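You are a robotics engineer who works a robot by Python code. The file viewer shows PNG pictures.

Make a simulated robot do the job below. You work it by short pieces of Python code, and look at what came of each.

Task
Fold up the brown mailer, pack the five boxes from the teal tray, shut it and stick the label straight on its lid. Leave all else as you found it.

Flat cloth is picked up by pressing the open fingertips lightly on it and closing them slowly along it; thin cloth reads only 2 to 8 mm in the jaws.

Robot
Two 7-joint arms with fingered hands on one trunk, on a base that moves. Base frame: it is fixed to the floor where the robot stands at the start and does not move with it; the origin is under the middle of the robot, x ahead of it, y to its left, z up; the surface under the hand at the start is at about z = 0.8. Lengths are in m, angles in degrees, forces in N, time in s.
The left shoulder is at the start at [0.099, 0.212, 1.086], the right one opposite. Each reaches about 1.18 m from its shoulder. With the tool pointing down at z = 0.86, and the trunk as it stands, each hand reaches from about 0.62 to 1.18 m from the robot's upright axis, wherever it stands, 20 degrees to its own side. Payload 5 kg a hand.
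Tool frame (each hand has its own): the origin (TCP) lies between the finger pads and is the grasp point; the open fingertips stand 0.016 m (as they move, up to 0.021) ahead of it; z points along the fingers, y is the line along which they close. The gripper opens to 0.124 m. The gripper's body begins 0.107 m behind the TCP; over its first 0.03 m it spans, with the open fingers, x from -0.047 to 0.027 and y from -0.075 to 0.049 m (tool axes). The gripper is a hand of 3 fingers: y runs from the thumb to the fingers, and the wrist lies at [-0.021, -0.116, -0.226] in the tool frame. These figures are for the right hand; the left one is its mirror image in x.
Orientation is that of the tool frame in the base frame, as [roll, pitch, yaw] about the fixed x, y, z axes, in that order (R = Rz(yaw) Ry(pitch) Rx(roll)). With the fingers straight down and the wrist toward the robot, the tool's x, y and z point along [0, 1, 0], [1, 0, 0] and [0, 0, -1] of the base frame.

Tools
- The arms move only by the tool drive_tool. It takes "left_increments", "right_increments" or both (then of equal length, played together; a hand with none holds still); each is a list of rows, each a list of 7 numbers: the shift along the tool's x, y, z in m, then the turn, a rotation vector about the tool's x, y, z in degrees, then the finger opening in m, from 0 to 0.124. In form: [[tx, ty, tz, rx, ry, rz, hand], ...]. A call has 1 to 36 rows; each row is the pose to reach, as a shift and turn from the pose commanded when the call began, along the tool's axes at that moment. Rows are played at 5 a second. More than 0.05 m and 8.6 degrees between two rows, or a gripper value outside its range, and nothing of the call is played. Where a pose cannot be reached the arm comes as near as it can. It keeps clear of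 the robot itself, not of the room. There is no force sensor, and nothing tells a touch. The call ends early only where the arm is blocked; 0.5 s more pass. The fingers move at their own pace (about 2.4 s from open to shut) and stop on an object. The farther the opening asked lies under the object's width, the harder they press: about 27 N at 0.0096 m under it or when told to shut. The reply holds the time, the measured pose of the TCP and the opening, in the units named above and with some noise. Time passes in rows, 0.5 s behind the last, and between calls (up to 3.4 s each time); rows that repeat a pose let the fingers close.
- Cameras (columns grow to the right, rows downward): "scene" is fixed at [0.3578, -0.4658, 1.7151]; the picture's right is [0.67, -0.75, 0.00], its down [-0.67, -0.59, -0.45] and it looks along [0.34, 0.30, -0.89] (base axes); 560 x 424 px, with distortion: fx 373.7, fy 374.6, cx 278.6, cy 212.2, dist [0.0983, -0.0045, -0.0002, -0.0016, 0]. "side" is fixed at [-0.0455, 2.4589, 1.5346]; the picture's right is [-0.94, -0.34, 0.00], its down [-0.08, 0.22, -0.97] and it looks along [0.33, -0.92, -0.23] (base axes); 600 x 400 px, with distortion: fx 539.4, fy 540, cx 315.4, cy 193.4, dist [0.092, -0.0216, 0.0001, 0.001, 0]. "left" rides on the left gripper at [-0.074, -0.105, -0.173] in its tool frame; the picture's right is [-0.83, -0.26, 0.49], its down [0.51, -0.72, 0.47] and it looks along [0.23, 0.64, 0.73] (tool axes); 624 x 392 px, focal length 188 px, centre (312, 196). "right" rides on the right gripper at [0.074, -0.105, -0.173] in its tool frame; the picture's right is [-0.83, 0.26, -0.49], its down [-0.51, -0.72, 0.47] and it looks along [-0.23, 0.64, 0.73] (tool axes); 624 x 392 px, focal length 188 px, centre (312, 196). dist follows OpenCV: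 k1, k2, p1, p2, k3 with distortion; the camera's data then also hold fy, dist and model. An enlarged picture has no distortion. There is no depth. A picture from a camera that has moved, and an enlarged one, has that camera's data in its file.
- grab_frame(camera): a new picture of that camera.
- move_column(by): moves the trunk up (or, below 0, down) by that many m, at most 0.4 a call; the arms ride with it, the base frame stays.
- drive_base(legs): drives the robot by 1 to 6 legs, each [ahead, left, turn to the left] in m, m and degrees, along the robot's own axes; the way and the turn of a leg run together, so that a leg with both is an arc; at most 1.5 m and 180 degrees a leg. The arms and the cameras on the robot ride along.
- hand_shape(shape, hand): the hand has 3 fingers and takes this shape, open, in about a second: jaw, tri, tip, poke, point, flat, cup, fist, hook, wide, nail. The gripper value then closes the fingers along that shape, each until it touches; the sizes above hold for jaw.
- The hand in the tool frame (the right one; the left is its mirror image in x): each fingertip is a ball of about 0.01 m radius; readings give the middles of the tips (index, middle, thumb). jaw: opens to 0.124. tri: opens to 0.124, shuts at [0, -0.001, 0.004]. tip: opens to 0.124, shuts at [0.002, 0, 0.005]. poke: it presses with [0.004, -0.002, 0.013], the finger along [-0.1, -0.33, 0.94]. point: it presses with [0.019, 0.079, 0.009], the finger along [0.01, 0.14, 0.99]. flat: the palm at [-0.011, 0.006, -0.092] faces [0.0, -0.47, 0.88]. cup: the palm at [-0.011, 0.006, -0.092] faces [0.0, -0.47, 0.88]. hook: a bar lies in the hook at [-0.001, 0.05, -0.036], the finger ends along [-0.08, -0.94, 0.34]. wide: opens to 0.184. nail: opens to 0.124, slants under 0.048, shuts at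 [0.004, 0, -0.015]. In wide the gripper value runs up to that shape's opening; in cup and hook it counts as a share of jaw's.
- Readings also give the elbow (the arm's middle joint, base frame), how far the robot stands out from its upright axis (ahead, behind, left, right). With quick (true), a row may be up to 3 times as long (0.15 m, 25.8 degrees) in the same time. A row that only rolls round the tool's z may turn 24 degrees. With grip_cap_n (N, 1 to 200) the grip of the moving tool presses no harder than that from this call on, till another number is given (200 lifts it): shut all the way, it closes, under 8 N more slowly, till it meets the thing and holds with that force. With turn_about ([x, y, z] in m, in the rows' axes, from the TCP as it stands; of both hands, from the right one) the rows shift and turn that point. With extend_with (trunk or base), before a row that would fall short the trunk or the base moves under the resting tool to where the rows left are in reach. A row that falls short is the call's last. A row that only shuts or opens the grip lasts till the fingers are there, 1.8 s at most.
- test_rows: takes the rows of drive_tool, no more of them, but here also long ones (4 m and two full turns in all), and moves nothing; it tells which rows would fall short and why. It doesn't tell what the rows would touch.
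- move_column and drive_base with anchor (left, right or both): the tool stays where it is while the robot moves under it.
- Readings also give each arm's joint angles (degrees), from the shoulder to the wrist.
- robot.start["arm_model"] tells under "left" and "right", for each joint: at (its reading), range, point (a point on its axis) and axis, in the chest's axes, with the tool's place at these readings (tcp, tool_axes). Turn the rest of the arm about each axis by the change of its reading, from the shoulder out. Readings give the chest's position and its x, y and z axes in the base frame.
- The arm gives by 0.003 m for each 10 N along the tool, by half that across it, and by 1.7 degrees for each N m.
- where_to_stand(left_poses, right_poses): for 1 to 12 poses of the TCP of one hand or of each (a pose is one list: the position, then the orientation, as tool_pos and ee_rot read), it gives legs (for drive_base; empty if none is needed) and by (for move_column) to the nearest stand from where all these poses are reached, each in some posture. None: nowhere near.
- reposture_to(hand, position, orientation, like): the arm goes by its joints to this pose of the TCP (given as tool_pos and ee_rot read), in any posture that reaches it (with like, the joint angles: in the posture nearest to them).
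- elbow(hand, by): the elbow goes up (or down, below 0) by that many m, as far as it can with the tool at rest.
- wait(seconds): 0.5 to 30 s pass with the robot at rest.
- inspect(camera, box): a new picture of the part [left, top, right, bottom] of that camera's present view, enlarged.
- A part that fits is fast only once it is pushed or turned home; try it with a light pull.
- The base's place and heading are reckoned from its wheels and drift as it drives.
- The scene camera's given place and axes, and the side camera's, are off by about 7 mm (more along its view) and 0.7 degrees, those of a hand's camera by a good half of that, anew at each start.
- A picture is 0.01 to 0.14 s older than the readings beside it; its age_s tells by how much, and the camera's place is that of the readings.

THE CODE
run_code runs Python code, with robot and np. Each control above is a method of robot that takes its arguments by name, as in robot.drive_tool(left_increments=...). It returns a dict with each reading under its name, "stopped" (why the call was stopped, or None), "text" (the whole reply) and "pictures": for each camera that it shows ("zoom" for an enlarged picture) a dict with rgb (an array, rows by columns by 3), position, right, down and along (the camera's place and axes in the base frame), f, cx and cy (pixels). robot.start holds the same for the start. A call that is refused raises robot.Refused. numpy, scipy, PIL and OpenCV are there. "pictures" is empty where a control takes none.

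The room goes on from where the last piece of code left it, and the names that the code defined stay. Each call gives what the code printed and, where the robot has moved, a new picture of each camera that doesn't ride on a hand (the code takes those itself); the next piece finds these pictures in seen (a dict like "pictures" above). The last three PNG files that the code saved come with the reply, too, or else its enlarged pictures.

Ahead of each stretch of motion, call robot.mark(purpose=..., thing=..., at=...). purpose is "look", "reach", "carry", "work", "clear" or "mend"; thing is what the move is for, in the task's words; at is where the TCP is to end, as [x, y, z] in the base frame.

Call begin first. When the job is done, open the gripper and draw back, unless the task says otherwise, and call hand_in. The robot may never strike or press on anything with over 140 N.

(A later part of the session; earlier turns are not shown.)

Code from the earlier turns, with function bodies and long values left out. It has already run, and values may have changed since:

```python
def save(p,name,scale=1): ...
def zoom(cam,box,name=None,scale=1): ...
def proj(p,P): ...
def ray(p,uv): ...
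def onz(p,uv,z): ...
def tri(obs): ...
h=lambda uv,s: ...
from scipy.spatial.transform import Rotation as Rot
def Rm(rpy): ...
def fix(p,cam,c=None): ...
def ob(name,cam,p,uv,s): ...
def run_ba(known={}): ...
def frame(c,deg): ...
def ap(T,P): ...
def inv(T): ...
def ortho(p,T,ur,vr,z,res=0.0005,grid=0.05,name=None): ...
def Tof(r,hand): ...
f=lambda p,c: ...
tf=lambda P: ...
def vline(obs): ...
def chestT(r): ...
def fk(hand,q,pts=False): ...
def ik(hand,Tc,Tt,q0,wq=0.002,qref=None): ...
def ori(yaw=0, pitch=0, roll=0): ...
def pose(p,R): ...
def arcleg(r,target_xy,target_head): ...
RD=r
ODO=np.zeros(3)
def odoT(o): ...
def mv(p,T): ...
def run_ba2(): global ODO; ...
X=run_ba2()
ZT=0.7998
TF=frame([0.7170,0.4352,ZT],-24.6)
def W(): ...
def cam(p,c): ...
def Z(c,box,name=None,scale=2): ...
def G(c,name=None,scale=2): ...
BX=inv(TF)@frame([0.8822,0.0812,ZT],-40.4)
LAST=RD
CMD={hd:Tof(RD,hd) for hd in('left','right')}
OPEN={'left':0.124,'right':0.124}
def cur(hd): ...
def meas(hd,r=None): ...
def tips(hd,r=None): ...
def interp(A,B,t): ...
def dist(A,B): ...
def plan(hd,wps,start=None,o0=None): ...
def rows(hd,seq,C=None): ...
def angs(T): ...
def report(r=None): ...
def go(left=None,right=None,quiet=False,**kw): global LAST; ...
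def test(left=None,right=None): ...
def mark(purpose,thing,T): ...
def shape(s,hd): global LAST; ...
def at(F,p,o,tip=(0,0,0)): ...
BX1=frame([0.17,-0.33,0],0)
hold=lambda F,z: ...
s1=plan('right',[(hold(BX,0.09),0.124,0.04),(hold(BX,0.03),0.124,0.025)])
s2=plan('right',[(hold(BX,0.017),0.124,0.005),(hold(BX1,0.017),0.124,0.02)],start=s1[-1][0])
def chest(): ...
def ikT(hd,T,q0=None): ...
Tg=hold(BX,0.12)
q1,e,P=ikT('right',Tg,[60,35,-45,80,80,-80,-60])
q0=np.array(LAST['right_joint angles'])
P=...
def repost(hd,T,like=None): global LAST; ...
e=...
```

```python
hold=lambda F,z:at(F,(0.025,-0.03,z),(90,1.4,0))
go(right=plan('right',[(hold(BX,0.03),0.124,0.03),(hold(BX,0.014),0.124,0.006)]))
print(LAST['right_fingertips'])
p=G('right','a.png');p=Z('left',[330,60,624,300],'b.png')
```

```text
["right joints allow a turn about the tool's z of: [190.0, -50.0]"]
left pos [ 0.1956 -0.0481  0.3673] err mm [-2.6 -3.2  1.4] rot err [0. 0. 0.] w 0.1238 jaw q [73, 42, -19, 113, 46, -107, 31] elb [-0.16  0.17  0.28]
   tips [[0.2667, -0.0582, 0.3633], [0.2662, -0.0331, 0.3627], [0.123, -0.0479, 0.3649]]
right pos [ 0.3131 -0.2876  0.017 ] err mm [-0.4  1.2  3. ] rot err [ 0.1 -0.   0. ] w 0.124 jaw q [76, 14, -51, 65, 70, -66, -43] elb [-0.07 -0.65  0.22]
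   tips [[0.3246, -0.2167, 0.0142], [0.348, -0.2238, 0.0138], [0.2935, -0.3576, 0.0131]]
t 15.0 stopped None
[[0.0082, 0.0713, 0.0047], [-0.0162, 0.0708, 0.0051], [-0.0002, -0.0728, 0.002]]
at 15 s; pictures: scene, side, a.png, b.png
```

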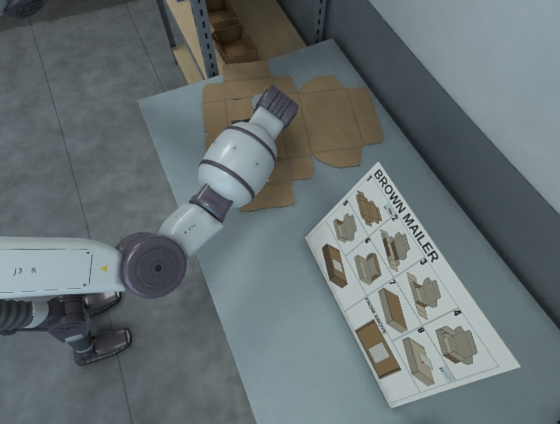

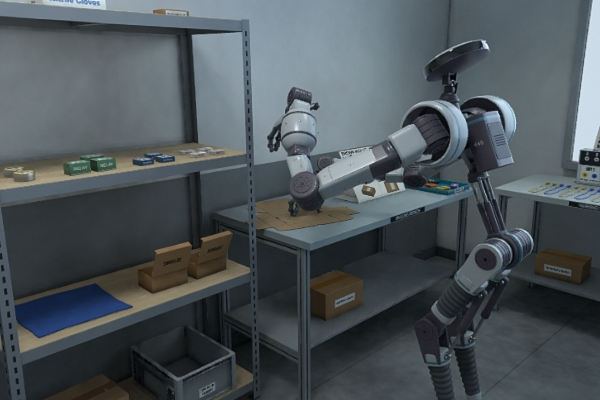

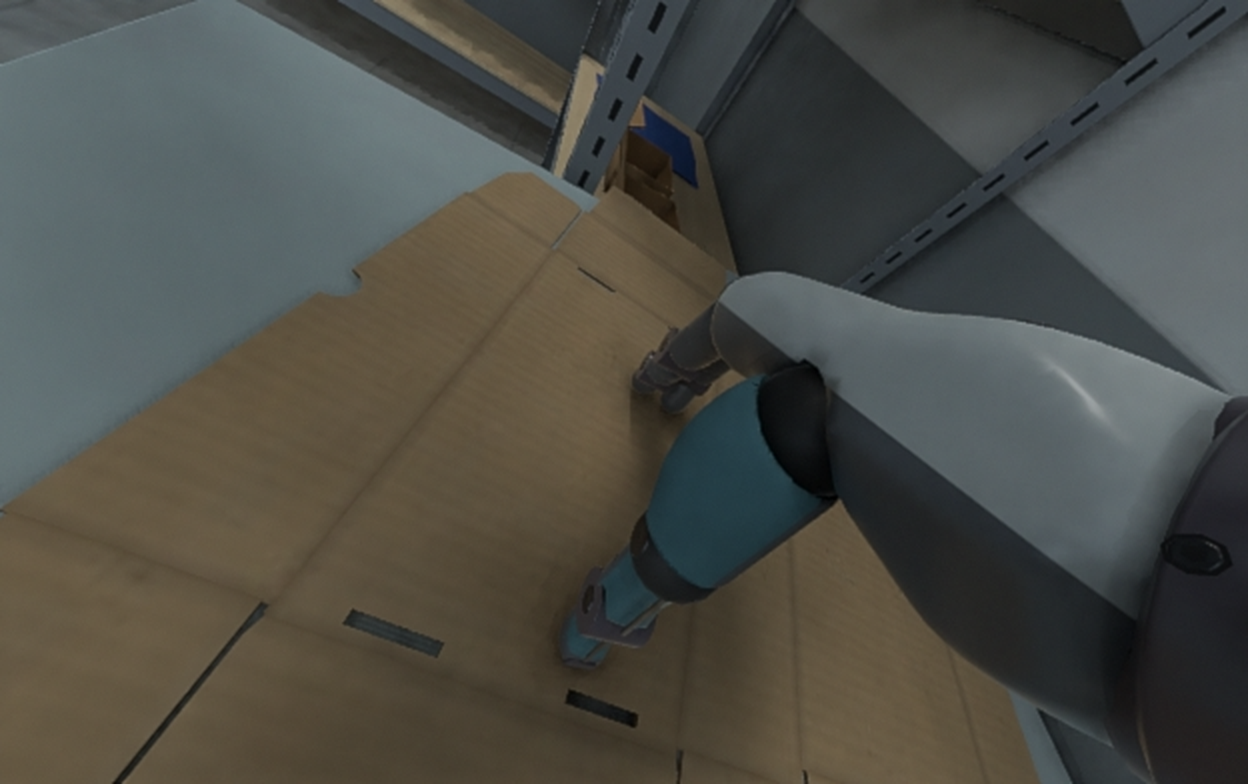

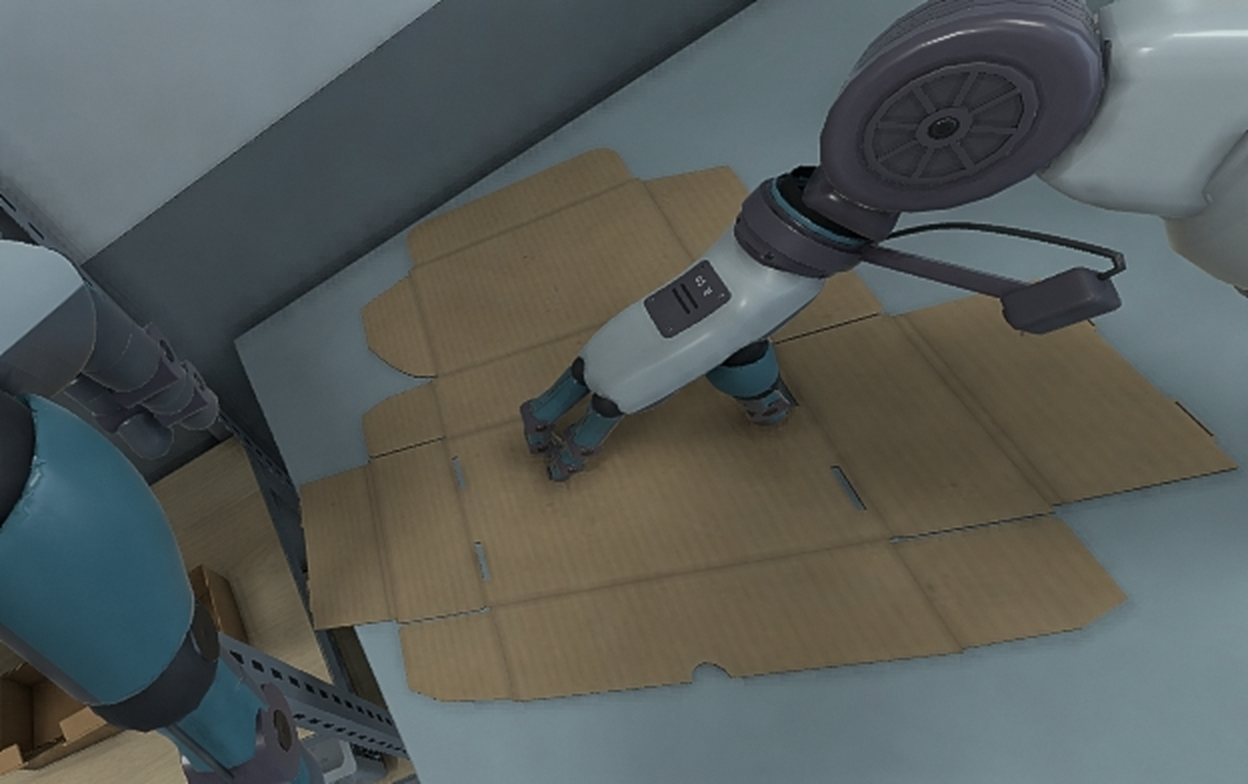

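```python
print(LAST['chest position'],LAST['robot x, y, heading'])
shape('nail','left')
sR=plan('right',[(hold(BX1,0.014),0.124,0.015)])
sL=plan('left',[(at(BX1,(-0.15,0.07,0.07),(0,10,0)),0.046,0.03)])
test(left=sL,right=sR)
mark('work','brown mailer',hold(BX1,0.014))
go(left=sL,right=sR)
print(LAST['left_fingertips'])
pRa=G('right','a.png');pLa=G('left','b.png')
```

```text
[0.1357, 0.3214, 1.2916] [0.0959, 0.3429, -24.6]
[[0.0002, 0.0713, 0.0031], [0.0127, -0.0034, -0.0551], [0.0002, -0.0726, 0.0024]] 0.1163
left_increments 15 every row is in reach
left fingertips at the last pose, as now bent (base frame): [[0.691, 0.166, 0.881], [0.62, 0.213, 0.926], [0.563, 0.224, 0.857]]
right_increments 11 every row is in reach
right fingertips at the last pose, as now bent (base frame): [[0.768, 0.101, 0.812], [0.791, 0.09, 0.811], [0.717, -0.034, 0.81]]
["left joints allow a turn about the tool's z of: [300.0, -90.0]", "right joints allow a turn about the tool's z of: [140.0, -140.0]"]
left pos [ 0.017  -0.2626  0.0721] err mm [-3.  -2.6  2.1] rot err [0.1 0.2 0.2] w 0.0463 nail q [43, 39, -50, 137, 1, -91, 60] elb [-0.3   0.14  0.13]
   tips [[0.046, -0.2655, 0.0917], [0.0009, -0.2497, 0.1287], [-0.0193, -0.2641, 0.0797]]
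right pos [ 0.1946 -0.3601  0.018 ] err mm [-0.4 -0.1  4. ] rot err [ 0.2 -0.4 -0.1] w 0.1151 jaw q [68, 26, -50, 85, 78, -73, -51] elb [-0.13 -0.75  0.19]
   tips [[0.1866, -0.2887, 0.0152], [0.2094, -0.2879, 0.0151], [0.1919, -0.429, 0.0141]]
t 19.8 stopped None
[[-0.003, 0.0319, -0.0144], [0.013, -0.0061, -0.0585], [-0.0014, -0.0344, -0.0137]]
at 21 s; pictures: scene, side, a.png, b.png
```

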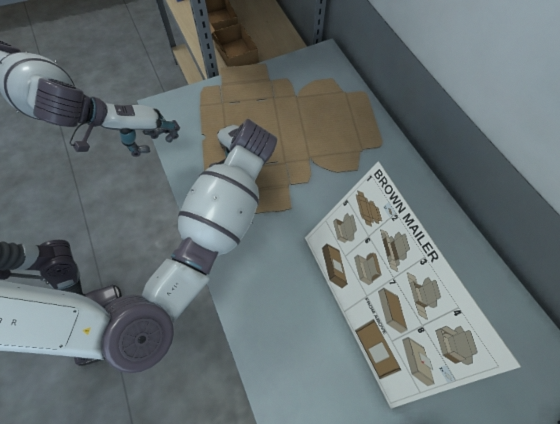

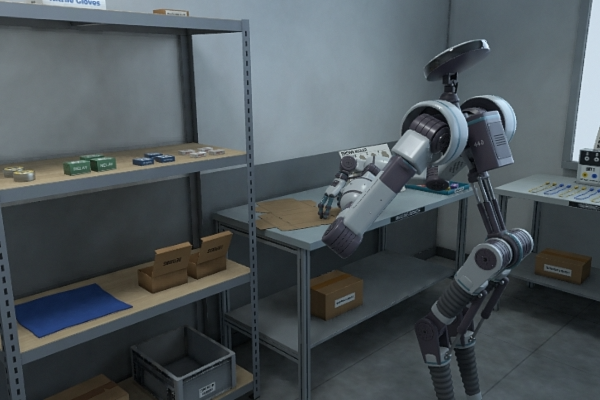

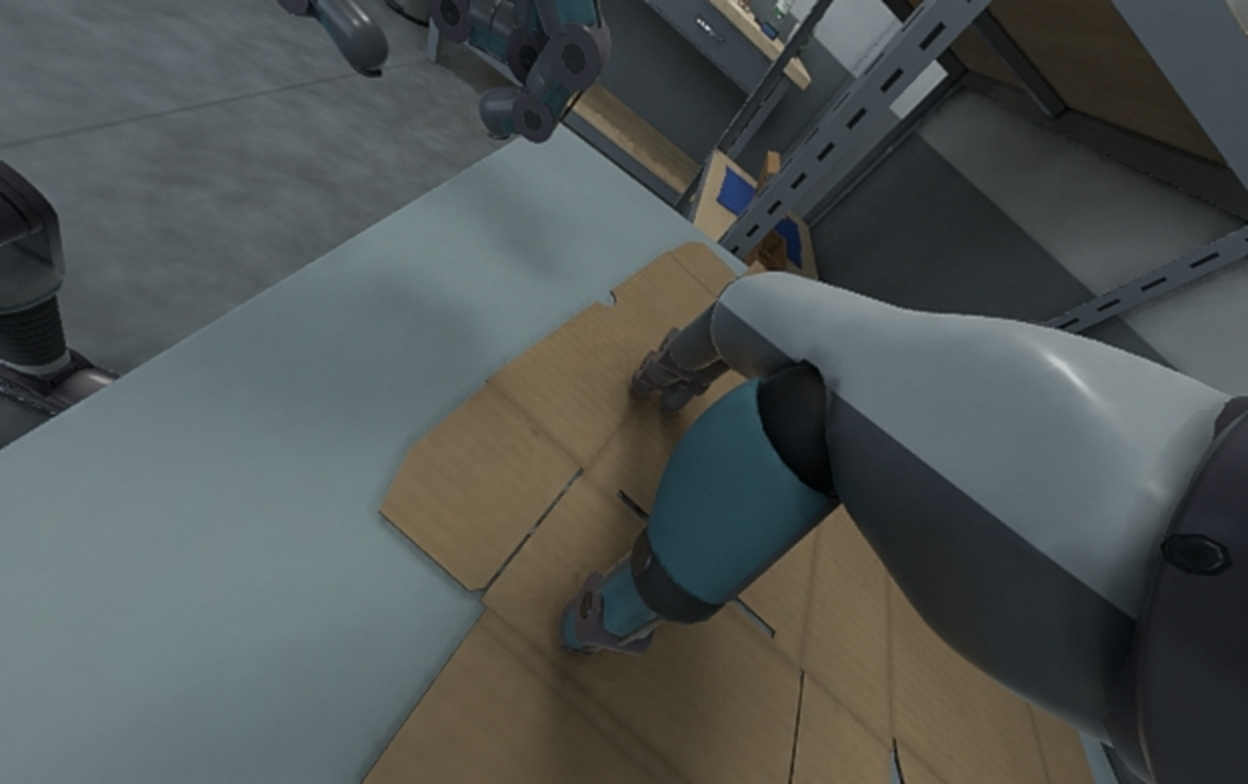

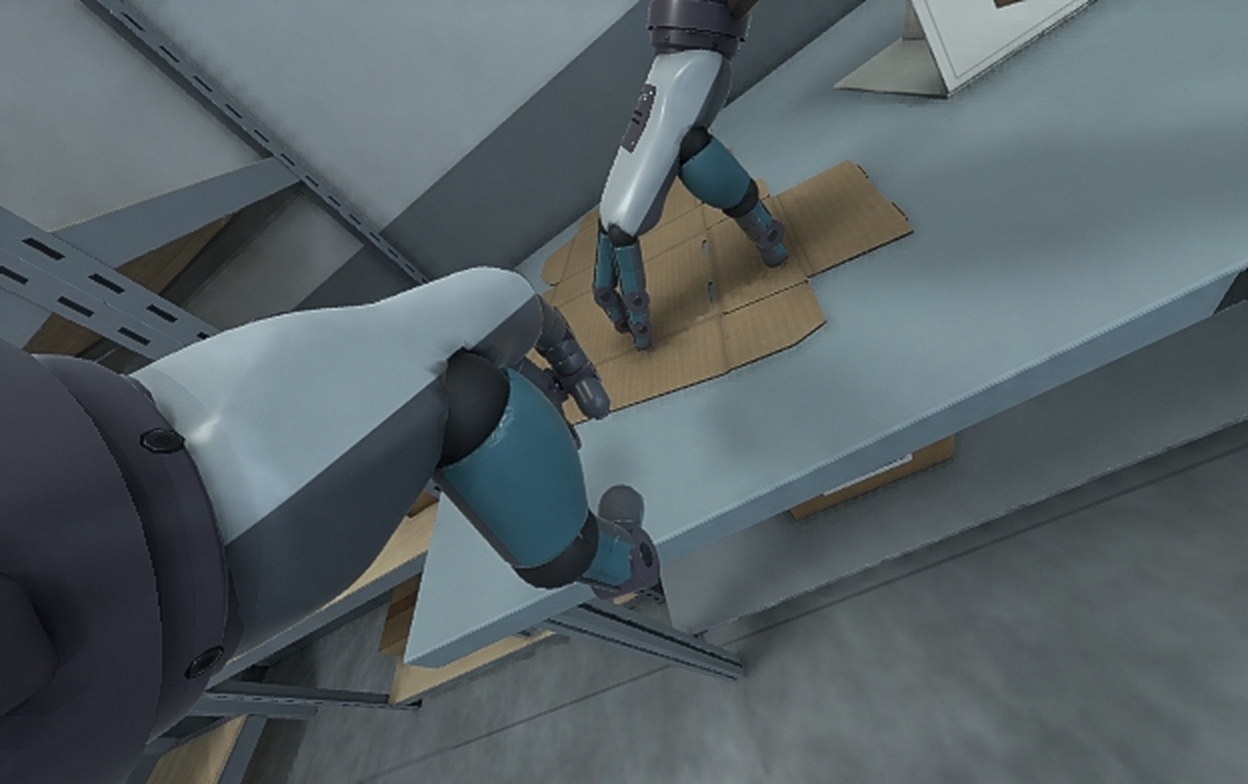

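```python
print(LAST['text'])
pa=Z('side',[235,195,300,238],'a.png')
pb=Z('right',[120,0,330,100],'b.png')
pc=Z('scene',[190,50,400,220],'c.png',2.4)
```

```text
time_s: 19.8
left_tool_pos: [0.6258, 0.1953, 0.8719]
left_ee_rot: [170.2, -0.1, 65.6]
left_width: 0.0463
left_shape: nail
left_fingertips: [[-0.003, 0.0319, -0.0144], [0.013, -0.0061, -0.0585], [-0.0014, -0.0344, -0.0137]]
left_joint angles: [43.2, 39.0, -49.7, 137.2, 1.4, -91.4, 59.9]
left_elbow: [0.5006, 0.6942, 0.9291]
right_tool_pos: [0.7467, 0.0326, 0.8178]
right_ee_rot: [178.4, 0.4, 155.3]
right_width: 0.1151
right_shape: jaw
right_fingertips: [[0.0082, 0.0713, 0.0047], [-0.0146, 0.0721, 0.005], [0.0027, -0.069, 0.002]]
right_joint angles: [68.2, 26.5, -50.4, 85.2, 78.4, -73.4, -50.8]
right_elbow: [0.2852, -0.1885, 0.9908]
left joints allow a turn about the tool's z of: [300.0, -90.0]
right joints allow a turn about the tool's z of: [140.0, -140.0]
trunk travel left (down, up): [-0.475, 0.089]
robot x, y, heading: [0.0959, 0.3429, -24.6]
stands out: [0.799, 0.26, 0.584, 0.497]
chest position: [0.1351, 0.3224, 1.293]
chest axes: [[0.8381, -0.3832, -0.3882], [0.4159, 0.9094, 0.0], [0.353, -0.1614, 0.9216]]
at 24 s; pictures: a.png, b.png, c.png
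```

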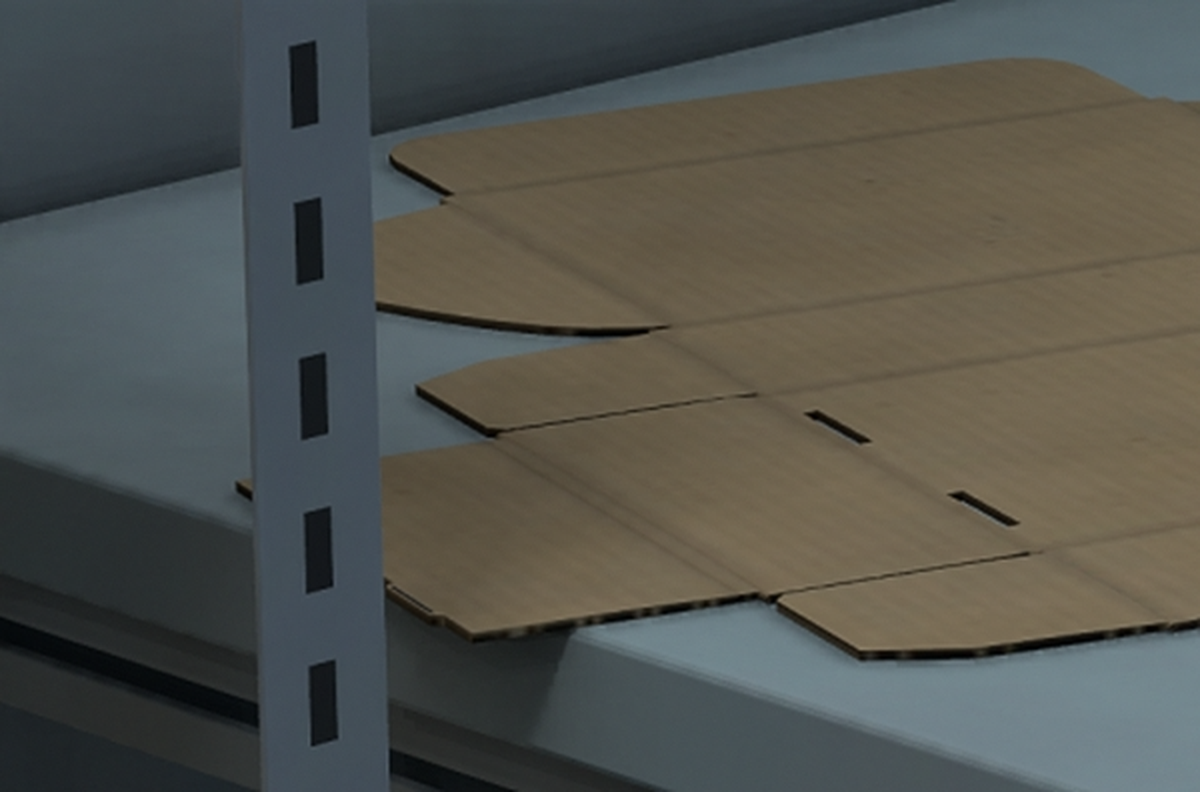

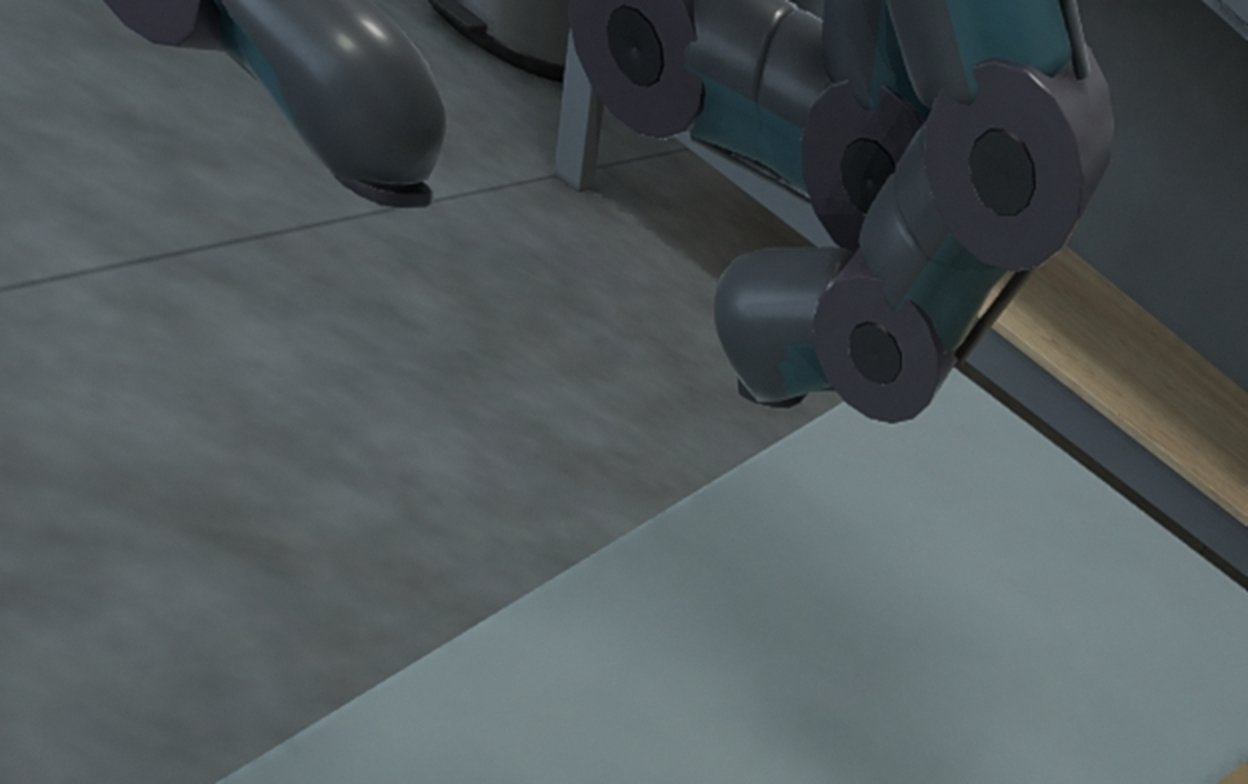

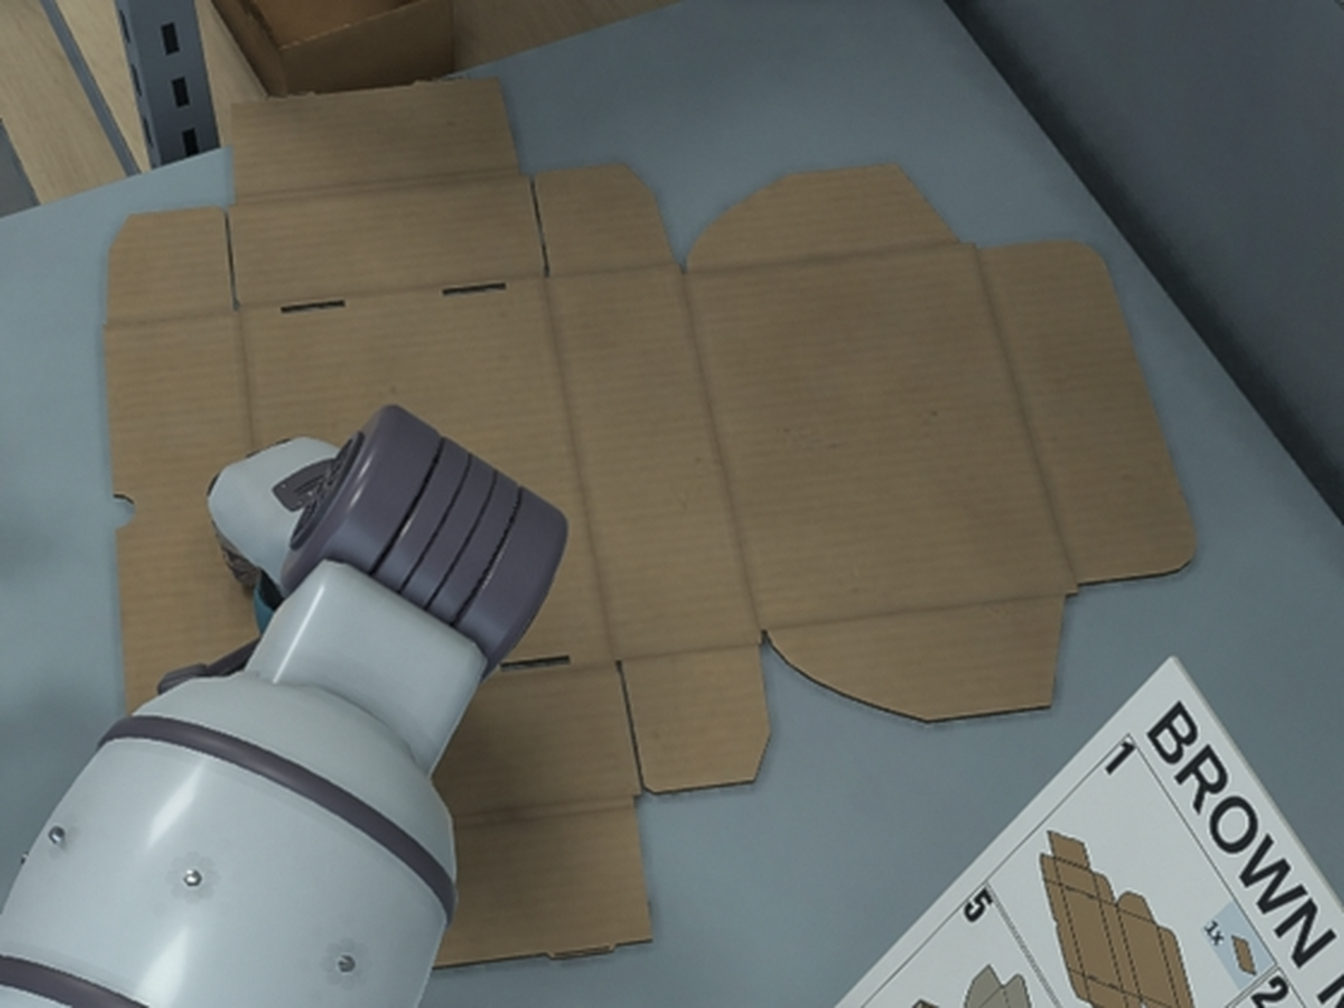

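```python
def fitF(pairs,z=0.003,F0=None):
    A=np.array([a for a,_ in pairs],float)[:,:2];B=np.array([b for _,b in pairs])[:,:2]
    a=A-A.mean(0);b=B-B.mean(0);th=np.arctan2((a[:,0]*b[:,1]-a[:,1]*b[:,0]).sum(),(a*b).sum())
    F=frame([0,0,0],np.degrees(th));F[:2,3]=B.mean(0)-F[:2,:2]@A.mean(0)
    print('pose',F[:2,3],round(np.degrees(th),2),'res mm',((A@F[:2,:2].T+F[:2,3]-B)*1000).round(1).tolist());return F
FEAT={k:ap(inv(BX),tf(v)) for k,v in X.items() if k[0]!='t'}
print({k:v.round(4).tolist() for k,v in FEAT.items()})
def fitobs(obs): return fitF([(FEAT[k],onz(p,h(uv,s),0.003)[0]) for k,p,uv,s in obs])
BX=fitobs([(k,pc,uv,2.4) for k,uv in {'L1a':(282,310),'L1b':(344,303),'L2a':(443,292),'L2b':(505,286),'R2b':(569,659),'dRb':(1052,704),'eBR':(754,779),'dLb':(897,165),'iRB':(652,940),'iLF':(233,103)}.items()])
print(ap(inv(BX),tips('right')))
pd_=Z('scene',[110,110,190,170],'a.png',2)
pe=Z('right',[150,0,210,45],'b.png',2)
pf=Z('right',[230,20,310,80],'c.png',2)
for p in (pd_,pe,pf): print((proj(p,tips('left'))+0.5)*2-0.5,p['f'],np.linalg.norm(tips('left')-p['position'],axis=1))
```

```text
{'L1a': [-0.06, 0.1218, 0.003], 'L1b': [-0.0268, 0.1212, 0.0031], 'L2a': [0.0264, 0.1221, 0.003], 'L2b': [0.0595, 0.1218, 0.003], 'R1a': [-0.0595, -0.1219, 0.0031], 'R1b': [-0.0262, -0.1221, 0.0031], 'R2a': [0.0268, -0.1211, 0.0031], 'R2b': [0.06, -0.1217, 0.0032], 'dLb': [0.2852, 0.1814, 0.0024], 'dRa': [0.2248, -0.1798, 0.0024], 'dRb': [0.2849, -0.1798, 0.0027], 'eBR': [0.1366, -0.2017, 0.003], 'eFL': [-0.1366, 0.2016, 0.0022], 'eFR': [-0.1356, -0.2027, 0.0026], 'fwL': [-0.1539, 0.1248, 0.0018], 'fwR': [-0.1536, -0.1258, 0.0027], 'iLF': [-0.0757, 0.2778, 0.0021], 'iRB': [0.0758, -0.2786, 0.0026], 'nL': [-0.154, 0.0106, 0.0023], 'nR': [-0.154, -0.0122, 0.0025]}
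pose [ 0.2858 -0.2626] -16.33 res mm [[0.2, 0.4], [0.0, -0.5], [0.5, -0.1], [0.3, 0.1], [-0.1, -0.6], [-1.0, -0.4], [-0.5, -0.7], [1.5, 1.7], [-0.2, 0.2], [-0.9, -0.3]]
[[-0.0879 -0.053   0.0152]
 [-0.0662 -0.0458  0.0151]
 [-0.0434 -0.1862  0.0141]]
[[810.8494 408.4769]
 [502.3164 302.1497]
 [498.943  553.7502]] 2640.7 [1.0816 1.0658 1.094 ]
[[1832.0599  940.0574]
 [1309.7415 -626.8785]
 [ 651.596   325.7476]] 1636.0 [0.2296 0.2505 0.2639]
[[ 353.8282  443.6548]
 [ -38.0812 -731.6994]
 [-531.6549  -17.086 ]] 1227.0 [0.2296 0.2505 0.2639]
at 27 s; pictures: a.png, b.png, c.png
```

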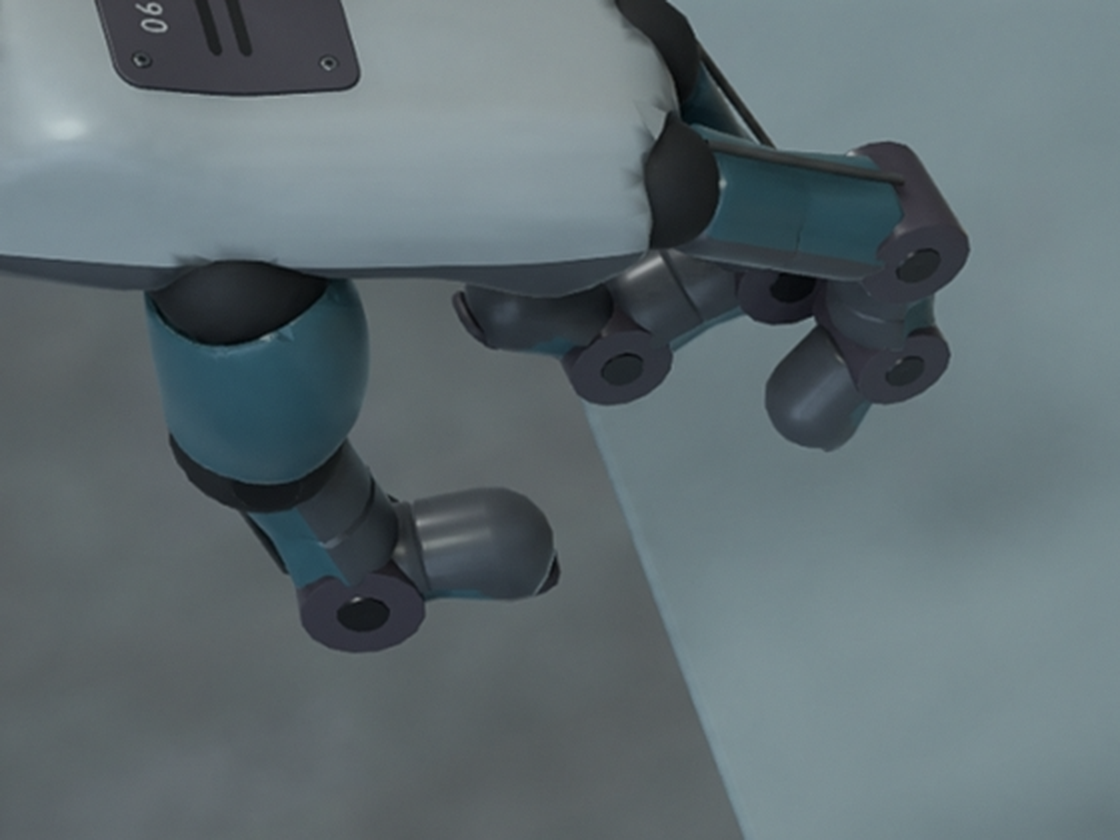

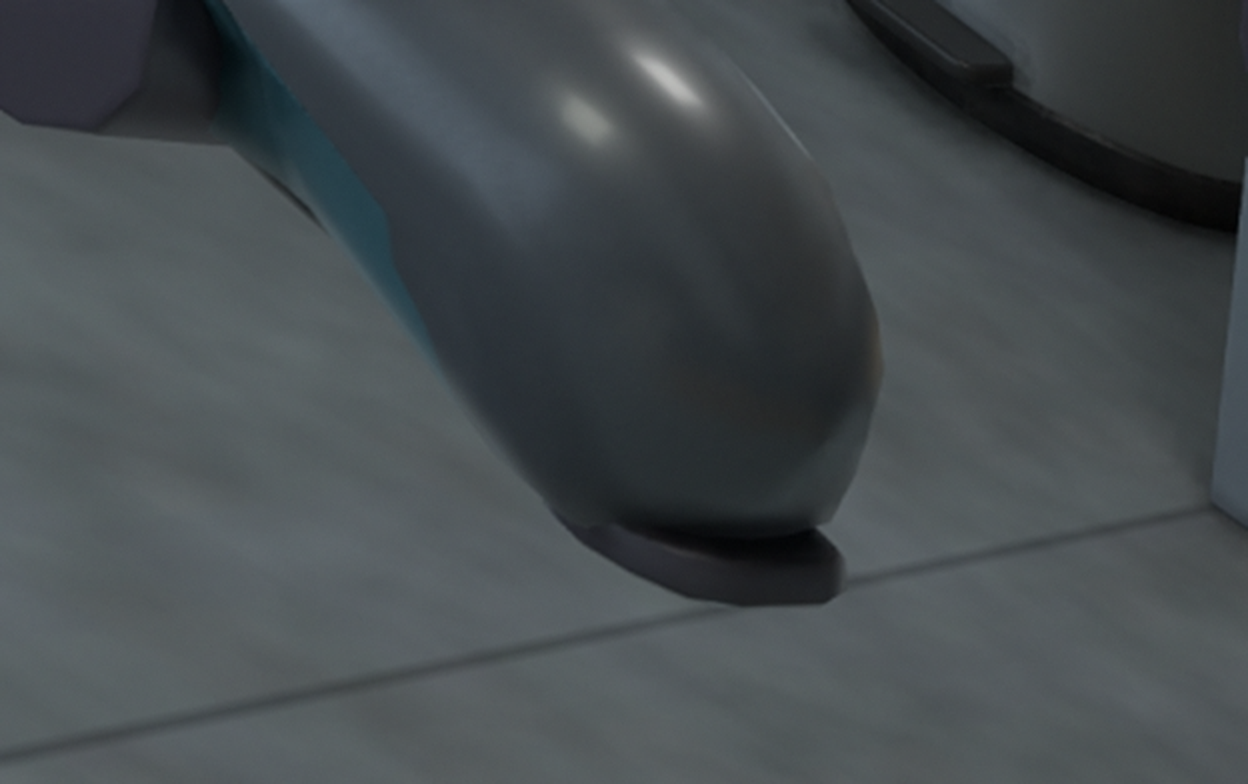

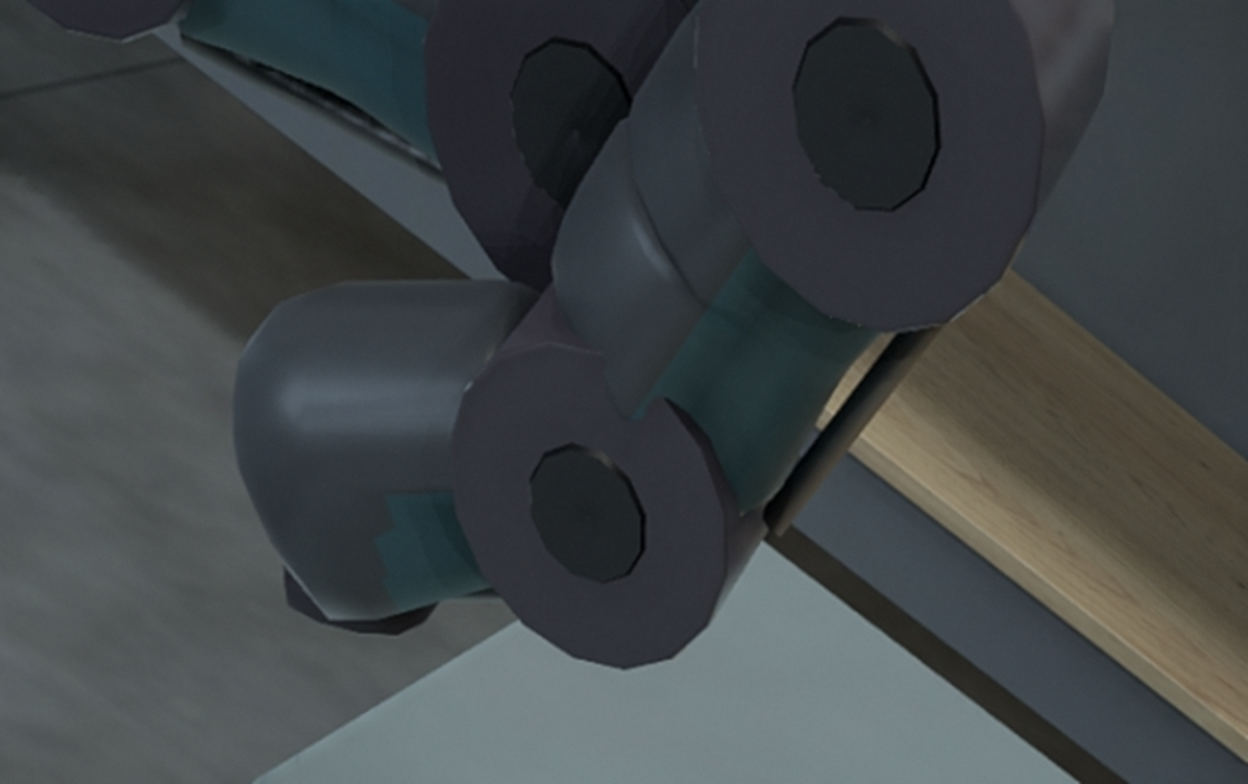

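```python
ML=meas('left')
for n,o in [('thumb nail tip',[(pd_,(553,577)),(pe,(790,575))]),('thumb ball',[(pd_,(499,545)),(pe,(665,330))]),('idx nail',[(pd_,(826,446)),(pf,(295,600))]),('idx DIP cap',[(pd_,(904,370)),(pf,(587,512))]),('idx PIP cap',[(pd_,(916,265)),(pf,(866,113))]),('mid DIP cap',[(pd_,(621,368)),(pb,(634,45))]),('mid PIP cap',[(pd_,(790,287)),(pb,(866,175))]),('thumb IP cap',[(pd_,(363,612)),(pb,(150,-25))])]:
    P,e=tri([(p,h(uv,2)) for p,uv in o]);print(n,ap(inv(ML),P),np.round(e,4))
# silhouettes intersected with the tool's y-z plane
def onplane(p,uv,T,ax=0,val=0):
    d=ray(p,uv);o=ap(inv(T),p['position']);d=d@T[:3,:3];t=(val-o[ax])/d[:,ax];return o+d*t[:,None]
print('view dir thumb',ray(pe,h((790,575),2))@ML[:3,:3],'idx',ray(pf,h((295,600),2))@ML[:3,:3],'scene',ray(pd_,h((553,577),2))@ML[:3,:3])
print(onplane(pe,h([(845,570),(830,603),(740,605),(600,550),(555,510),(885,360),(400,290)],2),ML,0,-0.0014))
print(onplane(pf,h([(285,570),(288,605),(340,630),(395,635),(435,608),(235,400),(625,668),(380,282)],2),ML,0,-0.003))
print(onplane(pd_,h([(559,570),(548,592),(500,487),(440,598),(363,651),(302,610),(363,612)],2),ML,0,-0.0014))
```

```text
thumb nail tip [-0.0043 -0.0274 -0.0059] [0.0013 0.0013]
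thumb ball [ 0.     -0.0341 -0.0136] [0.0006 0.0006]
idx nail [-0.0036  0.0294 -0.0031] [0.0006 0.0006]
idx DIP cap [-0.0095  0.052  -0.0201] [0.0003 0.0003]
idx PIP cap [-0.0131  0.0662 -0.0488] [0. 0.]
mid DIP cap [ 0.0072  0.0039 -0.0344] [0.0014 0.0014]
mid PIP cap [ 0.0092  0.0396 -0.033 ] [0.0007 0.0007]
thumb IP cap [-0.0049 -0.0628 -0.0169] [0.0021 0.0021]
view dir thumb [[ 0.7581 -0.5672  0.3219]] idx [[ 0.8404 -0.3934  0.3729]] scene [[ 0.6413 -0.1863  0.7443]]
[[-0.0014 -0.0249 -0.0072]
 [-0.0014 -0.0259 -0.0052]
 [-0.0014 -0.0313 -0.0029]
 [-0.0014 -0.0393 -0.0021]
 [-0.0014 -0.0416 -0.0029]
 [-0.0014 -0.0214 -0.0175]
 [-0.0014 -0.0487 -0.0094]]
[[-0.003   0.0275 -0.0041]
 [-0.003   0.0279 -0.0019]
 [-0.003   0.0321 -0.002 ]
 [-0.003   0.0363 -0.0036]
 [-0.003   0.0391 -0.0067]
 [-0.003   0.0229 -0.0133]
 [-0.003   0.0539 -0.0092]
 [-0.003   0.0327 -0.0246]]
[[-0.0014 -0.0275 -0.0022]
 [-0.0014 -0.0321  0.0022]
 [-0.0014 -0.0256 -0.0302]
 [-0.0014 -0.0491 -0.0096]
 [-0.0014 -0.0677 -0.0055]
 [-0.0014 -0.0709 -0.0233]
 [-0.0014 -0.0623 -0.0155]]
at 27 s; pictures: none, as the robot has not moved
```

```python
TH=np.array([-0.0014,-0.0344,-0.0137])  # left thumb ball centre in nail shape
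def up(T,dz,d=(0,0)): 
    T=T.copy();T[:3,3]+=[d[0],d[1],dz];return T
sR=plan('right',[(up(cur('right'),0.016),0.124,0.015),(hold(BX,0.03),0.124,0.03),(hold(BX,0.0148),0.124,0.008)])
sL=plan('left',[(at(BX,(-0.174,0.045,0.04),(0,4,0),TH),0.046,0.025),(at(BX,(-0.174,0.045,0.016),(0,4,0),TH),0.046,0.008)])
mark('reach','front wall of the mailer',sL[-1][0])
go(left=sL,right=sR)
def loc(hd,F=None): return ap(inv(BX if F is None else F),tips(hd))
print(loc('left'),loc('right'))
def look(c,P,half,name=None,scale=2):
    p=robot.grab_frame(camera=c)['pictures'][c];q=cam(p,c);uv=proj(q,P)[0];w=q['f']*half/((np.array(P)-q['position'])@q['along'])
    H,Wd=p['rgb'].shape[:2];hh=w*H/Wd
    x0=np.clip(uv[0]-w,0,max(0,Wd-2*w));y0=np.clip(uv[1]-hh,0,max(0,H-2*hh))
    return Z(c,[float(x0),float(y0),float(min(Wd,x0+2*w)),float(min(H,y0+2*hh))],name,scale)
pa=look('right',ap(BX,[-0.15,0.03,0.01]),0.09,'a.png');pb=look('left',ap(BX,[-0.12,0.0,0.01]),0.2,'b.png')
```

```text
["left joints allow a turn about the tool's z of: [210.0, -80.0]", "right joints allow a turn about the tool's z of: [180.0, -60.0]"]
left pos [ 0.1618 -0.1807  0.0063] err mm [-3.9 -1.6  1.6] rot err [0.2 0.  0. ] w 0.047 nail q [52, 46, -46, 113, 29, -63, 36] elb [-0.27  0.18  0.19]
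   tips [[0.1911, -0.1927, 0.0234], [0.158, -0.1663, 0.0612], [0.1272, -0.1741, 0.0207]]
right pos [ 0.3016 -0.2986  0.0167] err mm [ 0.3 -0.2  1.9] rot err [ 0.1 -0.1 -0.1] w 0.1214 jaw q [75, 16, -52, 68, 70, -66, -40] elb [-0.08 -0.67  0.21]
   tips [[0.3139, -0.2278, 0.0139], [0.3361, -0.2338, 0.0131], [0.2815, -0.3681, 0.0127]]
t 30.0 stopped None
[[-0.1105  0.0404  0.0234]
 [-0.1496  0.0564  0.0612]
 [-0.177   0.0404  0.0207]] [[ 0.0172  0.0413  0.0139]
 [ 0.0402  0.0417  0.0131]
 [ 0.0255 -0.1025  0.0127]]
at 30 s; pictures: scene, side, a.png, b.png
```

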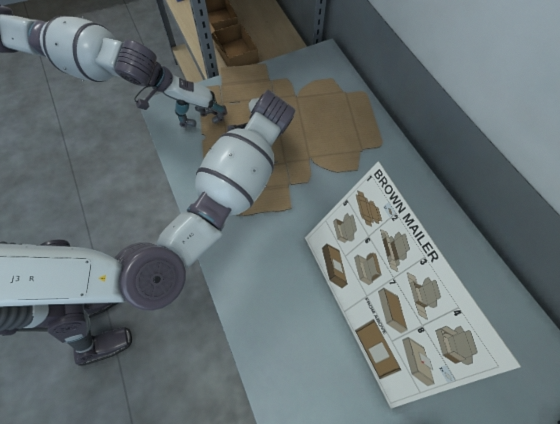

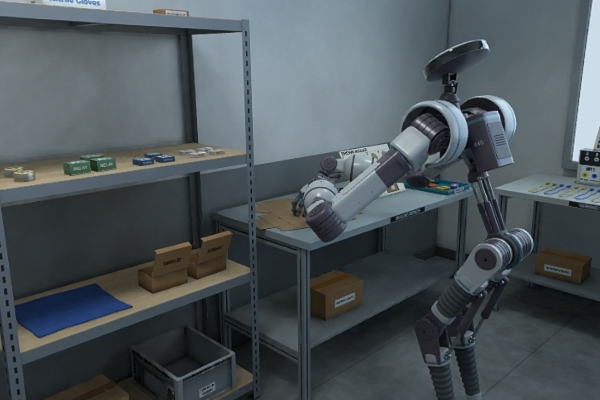

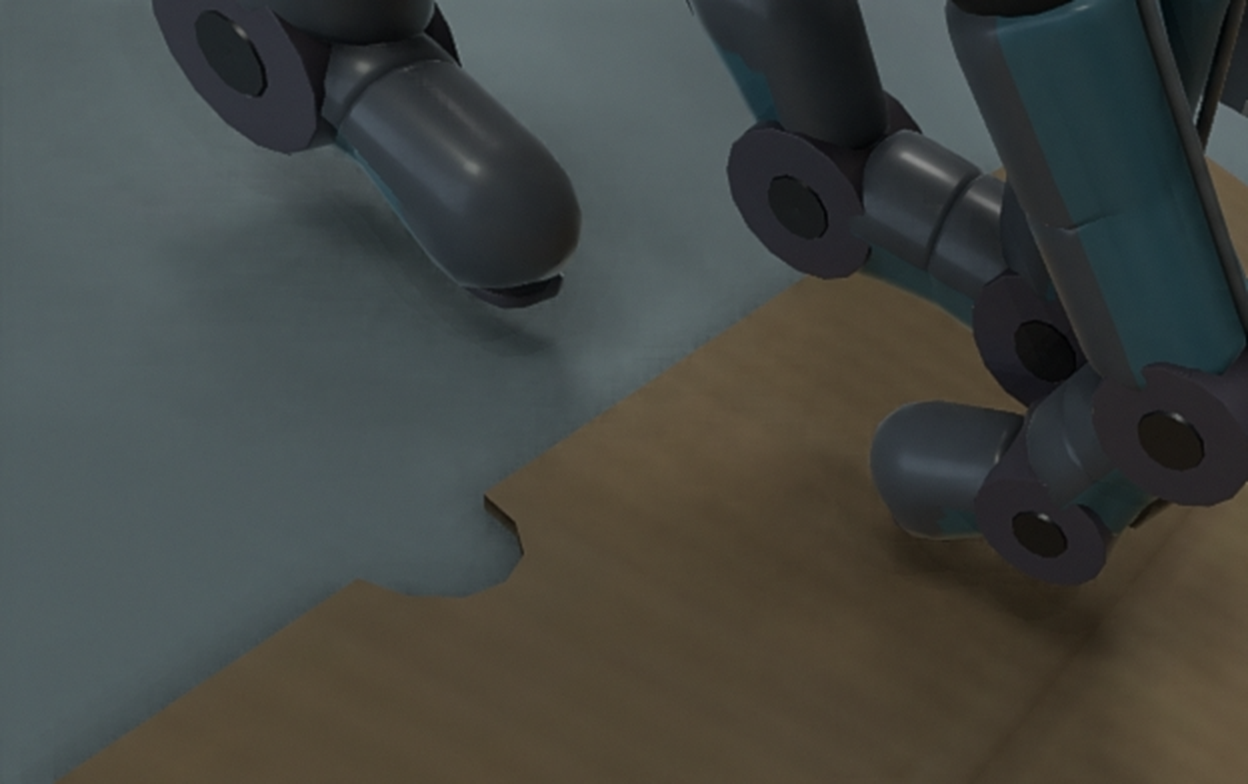

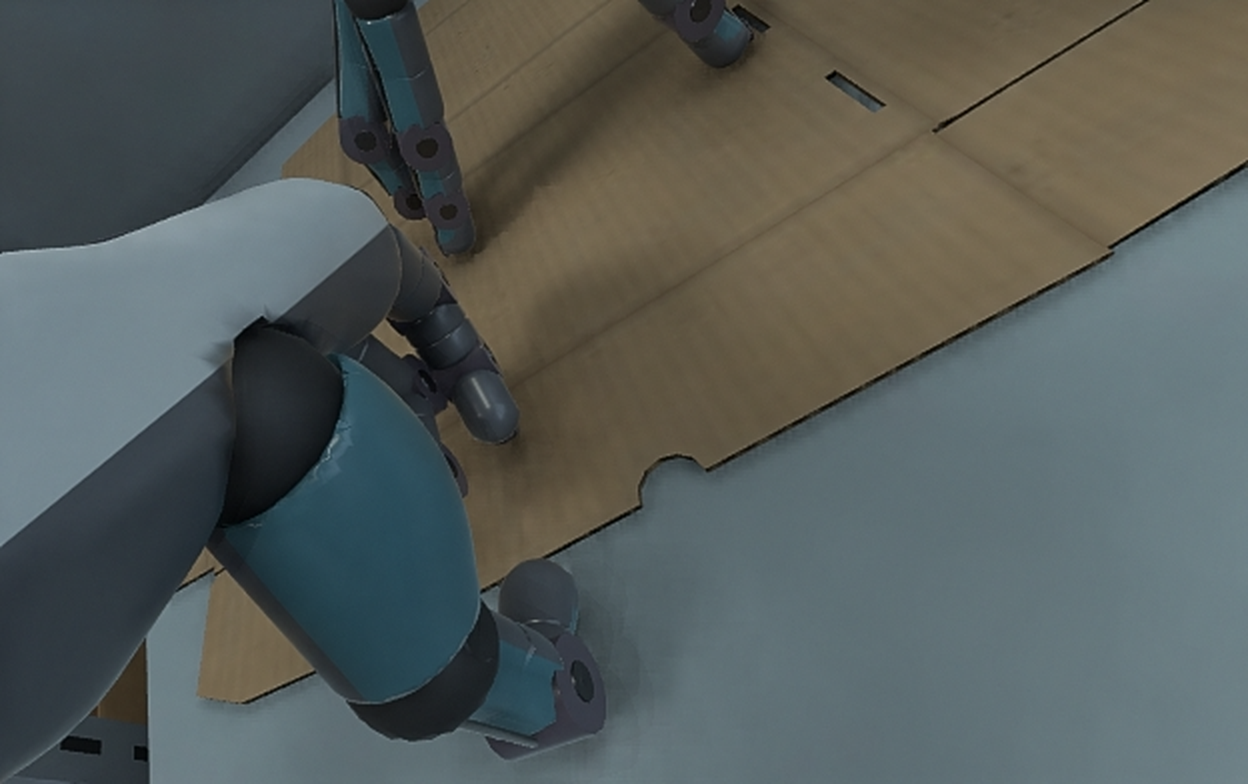

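```python
print(LAST['left_fingertips'])
CMD['left']=inv(W())@up(cur('left'),0.0018,(-0.0034,-0.0021))
ML=meas('left')
for n,o in [('thumb IP cap',[(pa,(230,52)),(pb,(581,682))]),('thumb ball',[(pa,(500,205)),(pb,(538,598))]),('idx ball',[(pa,(932,465)),(pb,(493,415))]),('notchL',[(pa,(485,495)),(pb,(640,505))]),('notchR',[(pa,(358,579)),(pb,(706,468))])]:
    P,e=tri([(p,h(uv,2)) for p,uv in o]);print(n,ap(inv(ML),P),ap(inv(BX),P),np.round(e,4))
print((proj(pa,tips('left'))+0.5)*2-0.5,(proj(pb,tips('left'))+0.5)*2-0.5)
pc=look('right',tips('left')[2]+[0,0,-0.005],0.025,'c.png')
print((proj(pc,tips('left')[2])+0.5)*2-0.5, pc['f']*2/np.linalg.norm(tips('left')[2]-pc['position'])/1000,'px/mm', ray(pc,h((624,392),2))@ML[:3,:3])
```

```text
[[-0.0033, 0.0326, -0.0149], [0.0129, -0.0039, -0.0552], [-0.0033, -0.034, -0.0168]]
thumb IP cap [-0.0109 -0.0602 -0.0228] [-0.2036  0.0328  0.0249] [0.0015 0.0015]
thumb ball [-0.0017 -0.0328 -0.0143] [-0.1757  0.0419  0.0183] [0.001 0.001]
idx ball [-0.0029  0.0331 -0.0127] [-0.1099  0.0408  0.0212] [0.0009 0.0009]
notchL [-0.0339 -0.0128  0.0046] [-0.1544  0.0099  0.0007] [0.0015 0.0015]
notchR [-0.0564 -0.0125  0.0041] [-0.1542 -0.0127  0.0012] [0.0016 0.0016]
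[[934.5779 449.1255]
 [779.4246  -1.183 ]
 [488.0381 183.9169]] [[493.3442 413.13  ]
 [386.7179 481.0338]
 [543.0986 598.06  ]]
[[621.7161 281.9131]] 18.84146345814264 px/mm [[ 0.6409 -0.514   0.5701]]
at 30 s; pictures: c.png
```

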